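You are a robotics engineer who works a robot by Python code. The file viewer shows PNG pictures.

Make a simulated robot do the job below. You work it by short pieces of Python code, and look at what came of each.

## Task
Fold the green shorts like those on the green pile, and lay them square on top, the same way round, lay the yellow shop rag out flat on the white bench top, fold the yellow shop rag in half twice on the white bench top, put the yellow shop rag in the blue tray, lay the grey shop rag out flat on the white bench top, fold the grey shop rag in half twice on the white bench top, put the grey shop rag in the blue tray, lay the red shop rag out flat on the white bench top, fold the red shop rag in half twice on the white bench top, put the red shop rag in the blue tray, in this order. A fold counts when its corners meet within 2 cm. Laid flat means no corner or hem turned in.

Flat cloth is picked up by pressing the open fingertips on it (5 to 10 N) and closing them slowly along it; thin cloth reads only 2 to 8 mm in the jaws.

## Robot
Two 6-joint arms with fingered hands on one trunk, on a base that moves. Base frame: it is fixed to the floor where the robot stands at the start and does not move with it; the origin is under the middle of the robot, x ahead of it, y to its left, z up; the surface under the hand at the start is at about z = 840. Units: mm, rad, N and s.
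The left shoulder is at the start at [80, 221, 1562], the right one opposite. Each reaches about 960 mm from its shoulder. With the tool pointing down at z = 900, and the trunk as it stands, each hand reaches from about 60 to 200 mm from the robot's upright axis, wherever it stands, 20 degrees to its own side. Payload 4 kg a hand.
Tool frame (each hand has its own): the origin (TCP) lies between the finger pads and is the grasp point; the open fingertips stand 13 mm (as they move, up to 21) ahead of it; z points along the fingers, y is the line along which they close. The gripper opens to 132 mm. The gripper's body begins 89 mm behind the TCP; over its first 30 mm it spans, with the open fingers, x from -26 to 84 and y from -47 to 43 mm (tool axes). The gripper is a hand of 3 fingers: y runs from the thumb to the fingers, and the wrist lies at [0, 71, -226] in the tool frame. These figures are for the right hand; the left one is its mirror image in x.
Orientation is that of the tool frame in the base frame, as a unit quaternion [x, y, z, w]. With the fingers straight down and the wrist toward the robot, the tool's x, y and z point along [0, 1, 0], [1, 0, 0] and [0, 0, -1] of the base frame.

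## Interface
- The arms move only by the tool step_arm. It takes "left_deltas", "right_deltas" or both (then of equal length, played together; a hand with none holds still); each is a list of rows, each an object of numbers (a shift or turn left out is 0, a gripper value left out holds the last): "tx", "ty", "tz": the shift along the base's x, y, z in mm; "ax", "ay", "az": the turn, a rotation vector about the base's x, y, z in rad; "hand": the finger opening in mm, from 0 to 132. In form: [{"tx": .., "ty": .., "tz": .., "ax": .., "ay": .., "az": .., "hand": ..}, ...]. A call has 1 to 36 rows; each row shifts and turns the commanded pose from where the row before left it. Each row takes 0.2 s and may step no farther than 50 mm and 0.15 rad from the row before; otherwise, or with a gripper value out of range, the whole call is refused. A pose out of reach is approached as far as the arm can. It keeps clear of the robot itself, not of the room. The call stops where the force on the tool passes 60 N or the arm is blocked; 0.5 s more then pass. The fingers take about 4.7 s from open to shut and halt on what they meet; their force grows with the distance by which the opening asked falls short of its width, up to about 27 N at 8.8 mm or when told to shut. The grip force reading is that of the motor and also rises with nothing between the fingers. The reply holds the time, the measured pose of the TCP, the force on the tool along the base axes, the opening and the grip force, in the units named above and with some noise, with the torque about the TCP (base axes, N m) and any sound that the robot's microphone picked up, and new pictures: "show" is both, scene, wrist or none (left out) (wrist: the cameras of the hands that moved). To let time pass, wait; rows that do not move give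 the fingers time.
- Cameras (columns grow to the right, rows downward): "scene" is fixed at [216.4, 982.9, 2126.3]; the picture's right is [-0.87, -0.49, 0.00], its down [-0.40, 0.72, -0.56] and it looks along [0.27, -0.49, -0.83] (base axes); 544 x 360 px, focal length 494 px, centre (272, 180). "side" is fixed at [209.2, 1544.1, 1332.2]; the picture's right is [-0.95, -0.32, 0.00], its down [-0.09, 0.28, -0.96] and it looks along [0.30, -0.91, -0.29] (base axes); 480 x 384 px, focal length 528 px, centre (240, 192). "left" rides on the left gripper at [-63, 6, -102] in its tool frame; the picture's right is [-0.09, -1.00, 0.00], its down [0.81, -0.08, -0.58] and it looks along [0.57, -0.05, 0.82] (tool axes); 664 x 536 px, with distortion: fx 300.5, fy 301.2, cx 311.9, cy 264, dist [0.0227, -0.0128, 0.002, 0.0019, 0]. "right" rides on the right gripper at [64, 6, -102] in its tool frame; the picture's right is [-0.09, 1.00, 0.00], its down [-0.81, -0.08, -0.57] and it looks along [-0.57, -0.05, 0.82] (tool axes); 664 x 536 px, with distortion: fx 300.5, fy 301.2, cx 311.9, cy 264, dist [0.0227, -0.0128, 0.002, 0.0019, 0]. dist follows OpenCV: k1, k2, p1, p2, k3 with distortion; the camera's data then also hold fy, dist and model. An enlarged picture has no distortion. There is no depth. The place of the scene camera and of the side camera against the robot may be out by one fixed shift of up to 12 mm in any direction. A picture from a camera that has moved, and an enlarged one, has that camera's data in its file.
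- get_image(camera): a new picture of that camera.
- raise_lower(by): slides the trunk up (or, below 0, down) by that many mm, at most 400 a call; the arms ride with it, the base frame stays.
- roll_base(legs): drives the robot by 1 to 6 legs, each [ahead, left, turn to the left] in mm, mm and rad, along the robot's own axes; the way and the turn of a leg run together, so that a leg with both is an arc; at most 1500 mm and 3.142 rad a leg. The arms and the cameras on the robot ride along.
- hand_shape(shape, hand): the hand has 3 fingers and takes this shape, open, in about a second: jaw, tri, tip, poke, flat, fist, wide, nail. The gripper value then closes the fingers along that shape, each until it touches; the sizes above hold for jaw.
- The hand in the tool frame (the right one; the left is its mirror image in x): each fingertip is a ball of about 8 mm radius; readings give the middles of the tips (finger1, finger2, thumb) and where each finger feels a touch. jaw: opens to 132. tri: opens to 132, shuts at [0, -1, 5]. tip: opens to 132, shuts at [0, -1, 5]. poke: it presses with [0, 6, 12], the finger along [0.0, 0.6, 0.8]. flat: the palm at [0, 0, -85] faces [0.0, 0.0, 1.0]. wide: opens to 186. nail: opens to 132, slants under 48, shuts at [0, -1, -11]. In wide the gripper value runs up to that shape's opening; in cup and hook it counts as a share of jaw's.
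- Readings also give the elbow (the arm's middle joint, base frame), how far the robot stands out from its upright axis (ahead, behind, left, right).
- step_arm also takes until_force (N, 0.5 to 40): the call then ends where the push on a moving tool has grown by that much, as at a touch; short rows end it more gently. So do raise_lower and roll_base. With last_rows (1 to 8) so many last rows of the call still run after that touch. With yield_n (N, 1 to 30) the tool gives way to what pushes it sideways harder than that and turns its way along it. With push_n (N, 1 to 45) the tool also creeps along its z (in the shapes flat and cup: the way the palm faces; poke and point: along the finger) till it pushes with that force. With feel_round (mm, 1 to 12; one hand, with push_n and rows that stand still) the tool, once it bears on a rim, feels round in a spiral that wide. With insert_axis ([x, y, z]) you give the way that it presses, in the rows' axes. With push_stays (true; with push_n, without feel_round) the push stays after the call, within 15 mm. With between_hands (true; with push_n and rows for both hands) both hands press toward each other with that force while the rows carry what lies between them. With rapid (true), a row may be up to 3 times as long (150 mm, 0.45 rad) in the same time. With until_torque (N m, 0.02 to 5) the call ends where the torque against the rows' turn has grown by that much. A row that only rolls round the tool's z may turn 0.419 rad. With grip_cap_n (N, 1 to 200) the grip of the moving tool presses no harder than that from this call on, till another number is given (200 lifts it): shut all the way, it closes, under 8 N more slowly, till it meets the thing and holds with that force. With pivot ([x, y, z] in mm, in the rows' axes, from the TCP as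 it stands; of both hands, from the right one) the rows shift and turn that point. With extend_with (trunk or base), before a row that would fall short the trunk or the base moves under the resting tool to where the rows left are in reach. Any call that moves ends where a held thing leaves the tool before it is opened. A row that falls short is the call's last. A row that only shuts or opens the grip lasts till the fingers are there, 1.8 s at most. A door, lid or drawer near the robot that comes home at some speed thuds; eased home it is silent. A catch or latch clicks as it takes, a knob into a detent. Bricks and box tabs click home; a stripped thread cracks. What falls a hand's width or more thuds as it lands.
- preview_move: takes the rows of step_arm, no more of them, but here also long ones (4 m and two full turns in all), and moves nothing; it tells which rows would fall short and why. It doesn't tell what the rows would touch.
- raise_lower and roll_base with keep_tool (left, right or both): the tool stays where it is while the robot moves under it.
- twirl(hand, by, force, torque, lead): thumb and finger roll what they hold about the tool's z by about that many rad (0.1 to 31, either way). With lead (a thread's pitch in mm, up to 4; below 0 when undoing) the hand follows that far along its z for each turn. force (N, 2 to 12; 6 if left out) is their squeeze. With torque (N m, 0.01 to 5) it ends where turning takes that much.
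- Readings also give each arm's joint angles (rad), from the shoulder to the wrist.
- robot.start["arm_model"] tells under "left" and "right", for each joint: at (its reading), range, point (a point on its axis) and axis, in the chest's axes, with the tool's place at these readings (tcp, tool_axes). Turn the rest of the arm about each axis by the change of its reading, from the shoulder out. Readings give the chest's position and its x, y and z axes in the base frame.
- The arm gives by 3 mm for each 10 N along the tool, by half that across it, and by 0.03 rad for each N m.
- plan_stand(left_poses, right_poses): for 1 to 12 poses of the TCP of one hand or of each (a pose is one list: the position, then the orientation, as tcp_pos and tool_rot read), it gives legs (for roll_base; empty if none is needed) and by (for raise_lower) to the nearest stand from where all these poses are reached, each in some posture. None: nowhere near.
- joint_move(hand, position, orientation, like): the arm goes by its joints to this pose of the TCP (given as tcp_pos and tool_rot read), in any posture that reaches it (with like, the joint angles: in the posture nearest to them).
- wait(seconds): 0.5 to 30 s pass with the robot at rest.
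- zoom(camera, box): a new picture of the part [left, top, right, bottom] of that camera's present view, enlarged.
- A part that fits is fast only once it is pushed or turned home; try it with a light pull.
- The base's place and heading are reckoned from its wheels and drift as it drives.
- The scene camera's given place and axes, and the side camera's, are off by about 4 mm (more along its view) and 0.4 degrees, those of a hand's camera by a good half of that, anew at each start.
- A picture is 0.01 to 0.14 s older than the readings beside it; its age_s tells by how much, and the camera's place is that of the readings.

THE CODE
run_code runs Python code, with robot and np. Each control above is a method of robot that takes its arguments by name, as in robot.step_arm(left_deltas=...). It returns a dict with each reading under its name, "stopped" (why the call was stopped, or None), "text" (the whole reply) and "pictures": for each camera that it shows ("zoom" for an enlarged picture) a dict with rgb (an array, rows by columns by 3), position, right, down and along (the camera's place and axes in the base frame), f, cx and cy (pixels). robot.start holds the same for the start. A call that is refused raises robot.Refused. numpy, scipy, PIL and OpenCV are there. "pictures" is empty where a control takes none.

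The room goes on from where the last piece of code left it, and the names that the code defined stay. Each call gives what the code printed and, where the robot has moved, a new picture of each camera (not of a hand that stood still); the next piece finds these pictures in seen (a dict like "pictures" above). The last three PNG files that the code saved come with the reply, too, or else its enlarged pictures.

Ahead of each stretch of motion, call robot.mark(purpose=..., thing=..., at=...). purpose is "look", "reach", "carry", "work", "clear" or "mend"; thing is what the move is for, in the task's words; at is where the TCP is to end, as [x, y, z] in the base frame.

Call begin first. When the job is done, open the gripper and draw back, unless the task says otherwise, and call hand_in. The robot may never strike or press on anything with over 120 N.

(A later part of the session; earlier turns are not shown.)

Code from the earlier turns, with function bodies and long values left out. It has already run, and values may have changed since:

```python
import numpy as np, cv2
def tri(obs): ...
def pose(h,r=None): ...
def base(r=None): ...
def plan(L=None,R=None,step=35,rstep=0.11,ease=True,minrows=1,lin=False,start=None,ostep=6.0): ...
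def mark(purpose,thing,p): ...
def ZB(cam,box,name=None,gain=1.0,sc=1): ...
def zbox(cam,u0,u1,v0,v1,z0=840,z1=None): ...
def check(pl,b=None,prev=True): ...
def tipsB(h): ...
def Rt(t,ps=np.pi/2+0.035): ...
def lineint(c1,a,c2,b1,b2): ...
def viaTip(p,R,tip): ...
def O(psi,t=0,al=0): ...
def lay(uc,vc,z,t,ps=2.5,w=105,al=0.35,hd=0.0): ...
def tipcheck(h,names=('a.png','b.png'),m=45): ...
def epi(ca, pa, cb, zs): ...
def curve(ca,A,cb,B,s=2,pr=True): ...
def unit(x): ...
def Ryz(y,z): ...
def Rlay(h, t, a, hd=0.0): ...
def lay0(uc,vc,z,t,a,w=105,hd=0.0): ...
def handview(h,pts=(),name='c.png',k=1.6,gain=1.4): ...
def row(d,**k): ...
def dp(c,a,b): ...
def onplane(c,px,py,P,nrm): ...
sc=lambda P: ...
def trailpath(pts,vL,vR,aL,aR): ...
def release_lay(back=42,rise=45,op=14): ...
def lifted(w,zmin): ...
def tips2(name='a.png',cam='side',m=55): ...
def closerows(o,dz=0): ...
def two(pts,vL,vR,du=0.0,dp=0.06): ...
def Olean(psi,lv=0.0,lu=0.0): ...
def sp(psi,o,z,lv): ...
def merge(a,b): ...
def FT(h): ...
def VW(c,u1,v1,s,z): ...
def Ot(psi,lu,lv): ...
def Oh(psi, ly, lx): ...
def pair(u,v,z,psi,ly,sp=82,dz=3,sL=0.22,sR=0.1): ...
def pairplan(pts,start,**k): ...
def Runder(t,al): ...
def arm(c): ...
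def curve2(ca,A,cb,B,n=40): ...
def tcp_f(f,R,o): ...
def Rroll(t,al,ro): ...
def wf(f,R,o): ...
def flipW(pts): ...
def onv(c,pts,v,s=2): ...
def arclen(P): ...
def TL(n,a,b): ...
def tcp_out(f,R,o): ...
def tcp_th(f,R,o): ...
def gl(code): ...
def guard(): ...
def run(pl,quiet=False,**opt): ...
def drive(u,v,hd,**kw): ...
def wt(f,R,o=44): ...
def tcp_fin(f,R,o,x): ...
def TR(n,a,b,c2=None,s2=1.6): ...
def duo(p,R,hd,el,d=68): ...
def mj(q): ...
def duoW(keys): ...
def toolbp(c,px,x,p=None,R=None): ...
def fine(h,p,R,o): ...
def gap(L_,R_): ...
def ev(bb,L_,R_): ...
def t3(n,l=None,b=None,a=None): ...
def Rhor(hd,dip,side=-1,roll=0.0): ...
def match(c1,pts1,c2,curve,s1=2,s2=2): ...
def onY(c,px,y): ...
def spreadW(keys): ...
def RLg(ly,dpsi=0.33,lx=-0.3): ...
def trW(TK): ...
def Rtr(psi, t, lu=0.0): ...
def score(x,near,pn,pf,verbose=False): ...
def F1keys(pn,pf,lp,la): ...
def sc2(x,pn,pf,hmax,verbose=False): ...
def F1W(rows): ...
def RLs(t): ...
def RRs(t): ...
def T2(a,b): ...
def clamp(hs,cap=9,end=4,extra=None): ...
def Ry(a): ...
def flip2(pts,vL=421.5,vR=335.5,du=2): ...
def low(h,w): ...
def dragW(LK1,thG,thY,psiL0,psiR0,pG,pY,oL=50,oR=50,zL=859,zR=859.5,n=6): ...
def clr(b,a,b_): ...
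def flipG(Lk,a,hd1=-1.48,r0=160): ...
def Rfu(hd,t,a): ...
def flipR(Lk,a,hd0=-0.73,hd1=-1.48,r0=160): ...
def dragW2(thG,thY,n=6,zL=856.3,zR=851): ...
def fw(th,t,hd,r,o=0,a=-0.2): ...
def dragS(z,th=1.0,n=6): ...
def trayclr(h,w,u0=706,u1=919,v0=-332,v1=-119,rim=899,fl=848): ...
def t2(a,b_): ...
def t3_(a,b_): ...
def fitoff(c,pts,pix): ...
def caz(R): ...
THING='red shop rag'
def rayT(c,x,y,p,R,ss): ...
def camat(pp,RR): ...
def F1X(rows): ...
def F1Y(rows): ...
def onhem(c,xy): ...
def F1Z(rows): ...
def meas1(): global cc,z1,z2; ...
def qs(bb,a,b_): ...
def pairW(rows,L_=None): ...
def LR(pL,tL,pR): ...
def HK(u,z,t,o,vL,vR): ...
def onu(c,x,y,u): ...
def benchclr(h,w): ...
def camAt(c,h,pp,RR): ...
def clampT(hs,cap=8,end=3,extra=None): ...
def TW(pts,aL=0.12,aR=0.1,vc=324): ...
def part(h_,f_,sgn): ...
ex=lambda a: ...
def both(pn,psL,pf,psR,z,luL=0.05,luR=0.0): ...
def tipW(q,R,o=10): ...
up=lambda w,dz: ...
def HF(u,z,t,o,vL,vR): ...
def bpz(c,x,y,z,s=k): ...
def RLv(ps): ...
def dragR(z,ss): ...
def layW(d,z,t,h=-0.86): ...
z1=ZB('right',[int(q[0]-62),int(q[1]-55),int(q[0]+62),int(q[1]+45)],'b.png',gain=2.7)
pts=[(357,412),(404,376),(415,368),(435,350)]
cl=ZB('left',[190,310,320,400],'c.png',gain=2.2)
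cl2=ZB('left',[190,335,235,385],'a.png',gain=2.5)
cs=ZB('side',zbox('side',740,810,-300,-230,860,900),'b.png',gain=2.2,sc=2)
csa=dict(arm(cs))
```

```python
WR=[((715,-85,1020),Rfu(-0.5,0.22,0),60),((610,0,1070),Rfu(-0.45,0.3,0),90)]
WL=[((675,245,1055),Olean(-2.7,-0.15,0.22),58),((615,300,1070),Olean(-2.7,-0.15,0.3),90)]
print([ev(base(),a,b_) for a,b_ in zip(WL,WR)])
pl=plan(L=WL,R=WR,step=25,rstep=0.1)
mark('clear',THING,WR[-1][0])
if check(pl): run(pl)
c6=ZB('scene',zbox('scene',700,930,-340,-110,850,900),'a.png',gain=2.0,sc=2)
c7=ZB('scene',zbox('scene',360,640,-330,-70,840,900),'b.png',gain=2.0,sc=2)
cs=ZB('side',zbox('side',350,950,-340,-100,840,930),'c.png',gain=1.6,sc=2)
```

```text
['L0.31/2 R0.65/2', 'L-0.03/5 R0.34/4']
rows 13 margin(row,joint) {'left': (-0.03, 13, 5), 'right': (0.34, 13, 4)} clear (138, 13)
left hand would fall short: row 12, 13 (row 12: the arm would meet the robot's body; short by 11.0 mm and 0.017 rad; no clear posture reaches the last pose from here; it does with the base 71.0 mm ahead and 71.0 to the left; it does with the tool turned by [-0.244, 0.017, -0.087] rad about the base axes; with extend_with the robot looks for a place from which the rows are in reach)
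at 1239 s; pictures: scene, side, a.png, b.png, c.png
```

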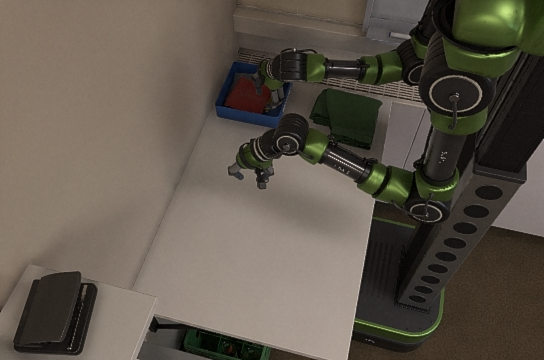

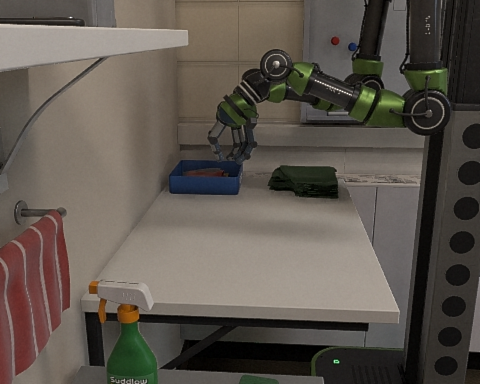

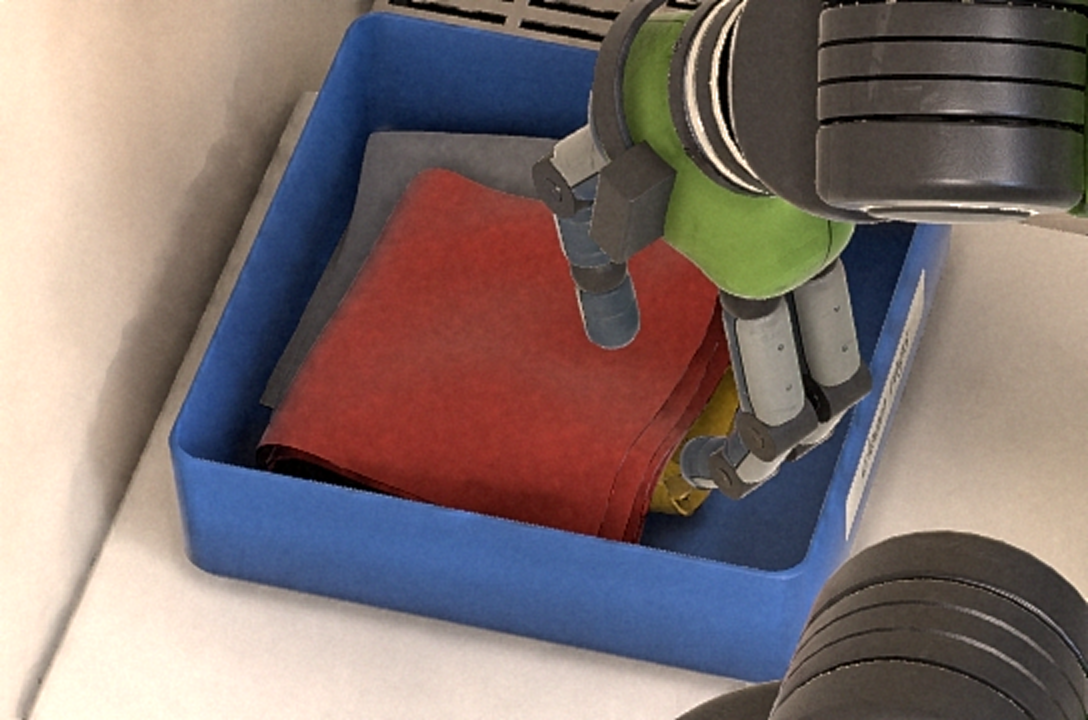

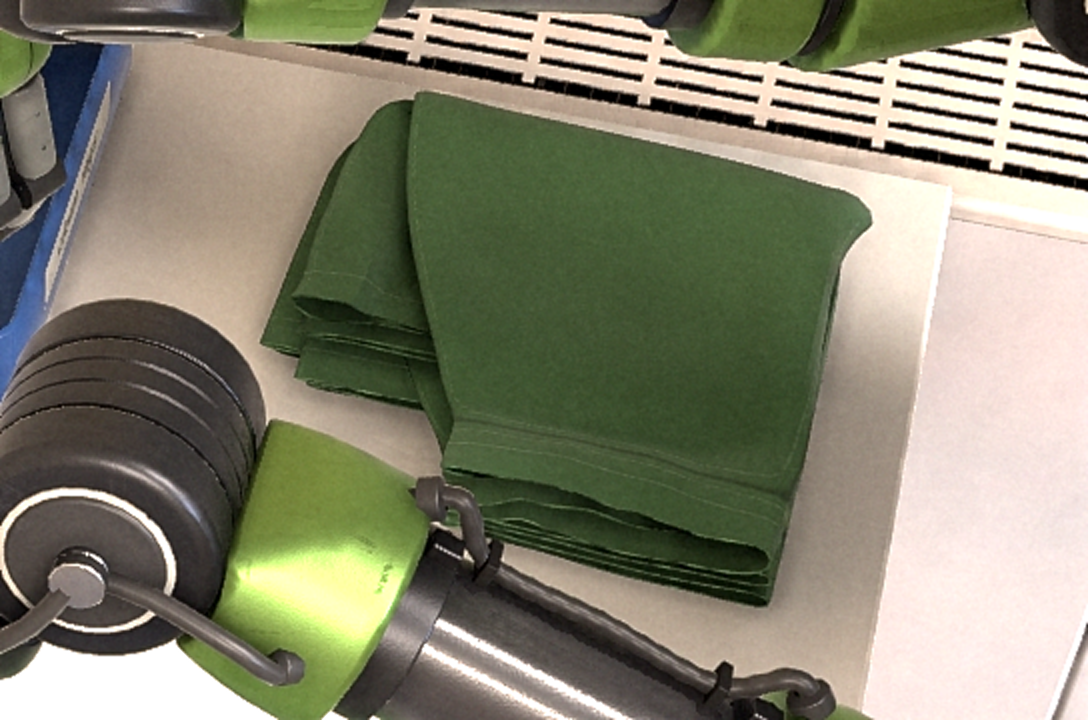

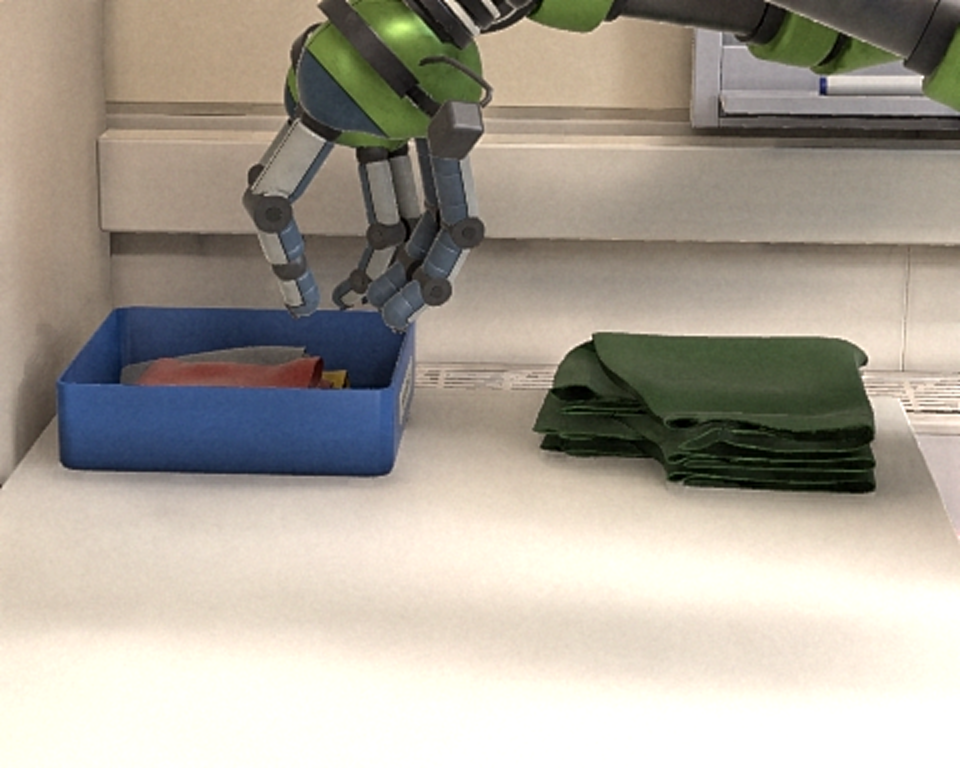

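```python
pL,RL_=pose('left')
WR=[((728,-90,1015),Rfu(-0.5,0.22,0),65),((700,-50,1050),Rfu(-0.45,0.28,0),90)]
WL=[(pL,RL_,59),(pL,RL_,90)]
pl=plan(L=WL,R=WR,step=25,rstep=0.1)
mark('clear',THING,(460,0,1050))
if check(pl):
    run(pl,quiet=True)
    drive(-15,65,0)
c6=ZB('scene',zbox('scene',700,930,-340,-110,850,900),'a.png',gain=2.0,sc=2)
c7=ZB('scene',zbox('scene',735,800,-290,-160,850,885),'b.png',gain=2.2,sc=2)
cs=ZB('side',zbox('side',350,950,-340,-100,840,930),'c.png',gain=1.6,sc=2)
```

```text
rows 12 margin(row,joint) {'left': (0.41, 0, 2), 'right': (0.58, 12, 2)} clear (108, 12)
every row is in reach
t 1244.2 stopped None base [ -20.42   64.24   -0.   1535.2 ]
left [ 453.9  264.4 1040.8] psi -2.69 z [ 0.2  -0.15 -0.97] F [ 1.7 -1.6  2.2] open 89.0 grip 0.0 q [-0.06 -0.22  2.17 -0.23 -1.14 -2.55]
right [ 454.6   -0.9 1050.4] psi 2.69 z [ 0.25 -0.12 -0.96] F [0.6 0.8 0.8] open 90.2 grip 0.2 q [-0.65 -0.05  2.   -0.84 -1.43 -2.14]
  | stops so far: 2, the hardest at 65 N
at 1244 s; pictures: scene, right, left, side, a.png, b.png, c.png
```

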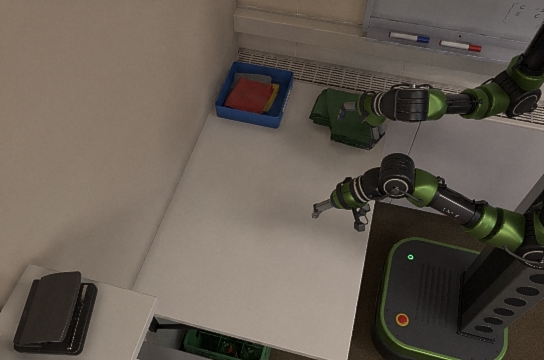

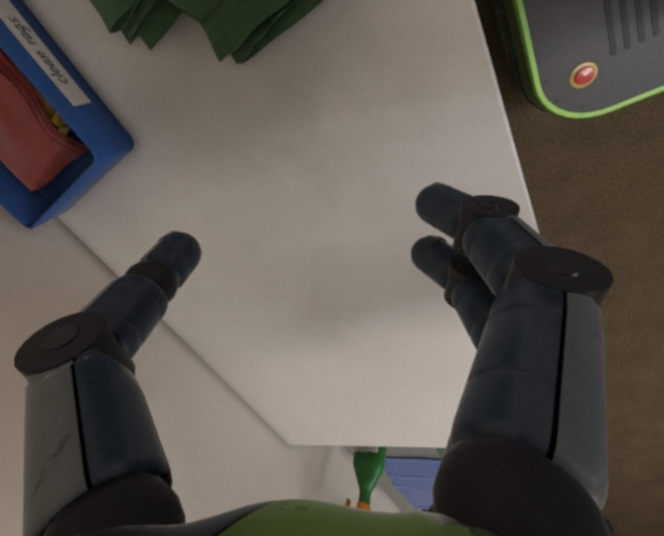

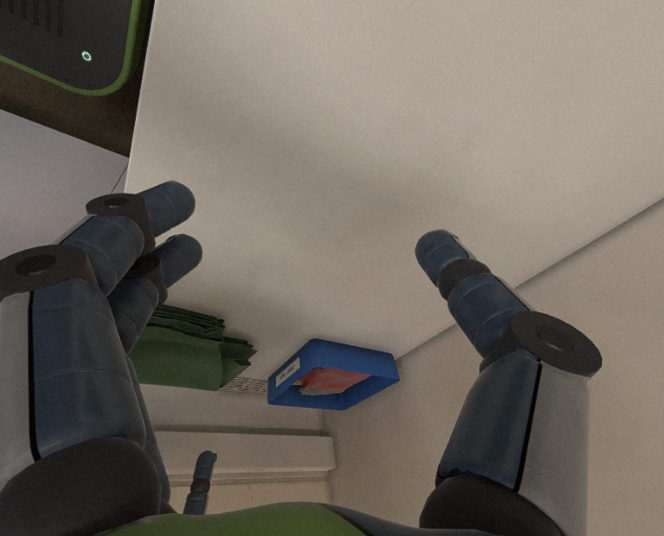

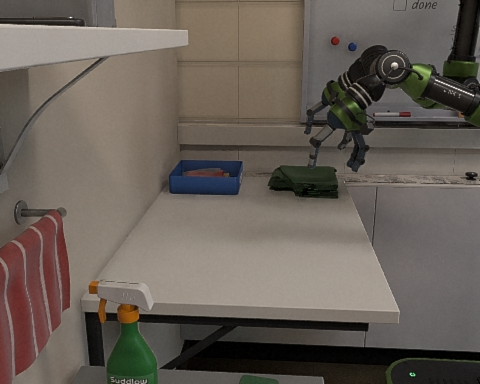

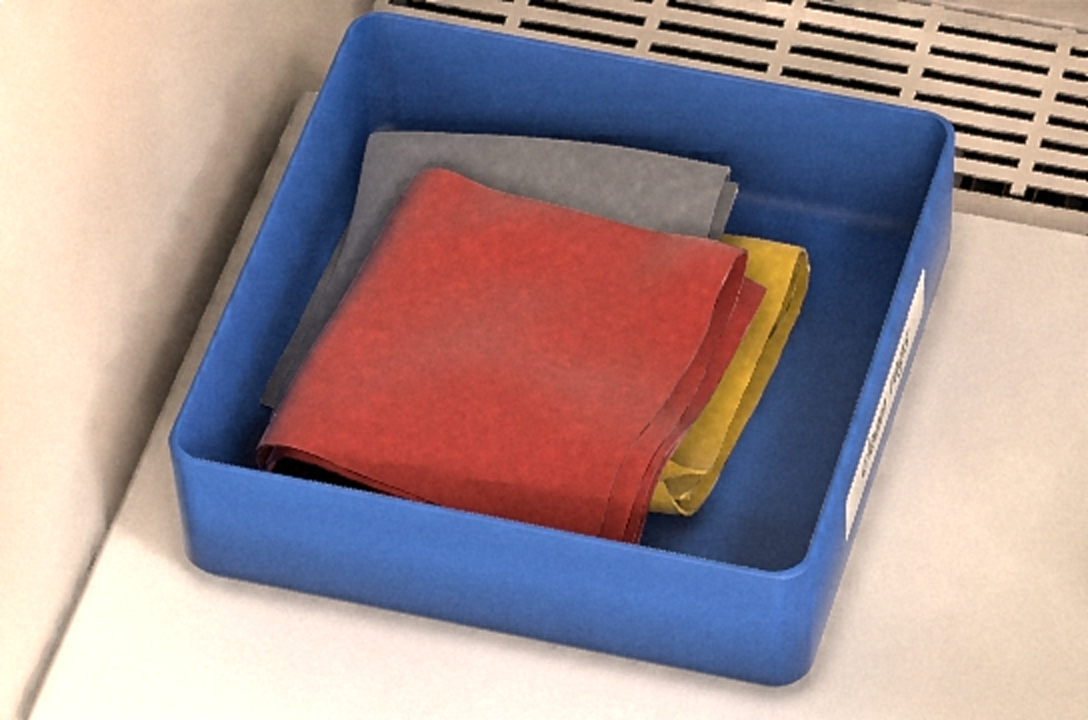

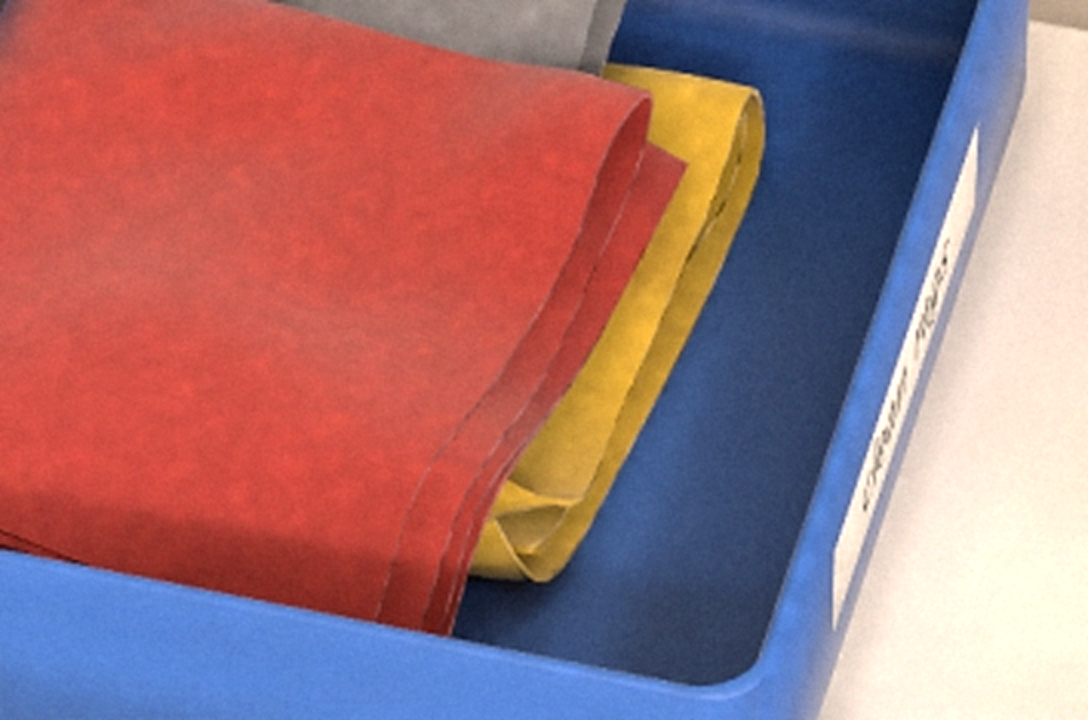

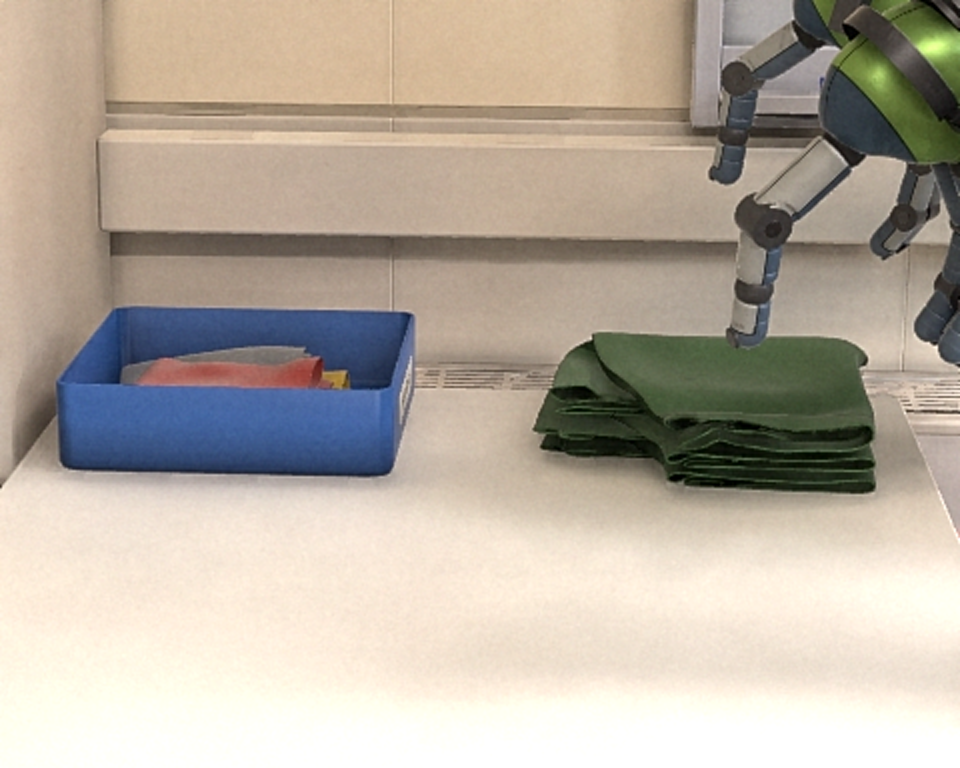

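Request:
hand_in()

```text
Handed in.
```

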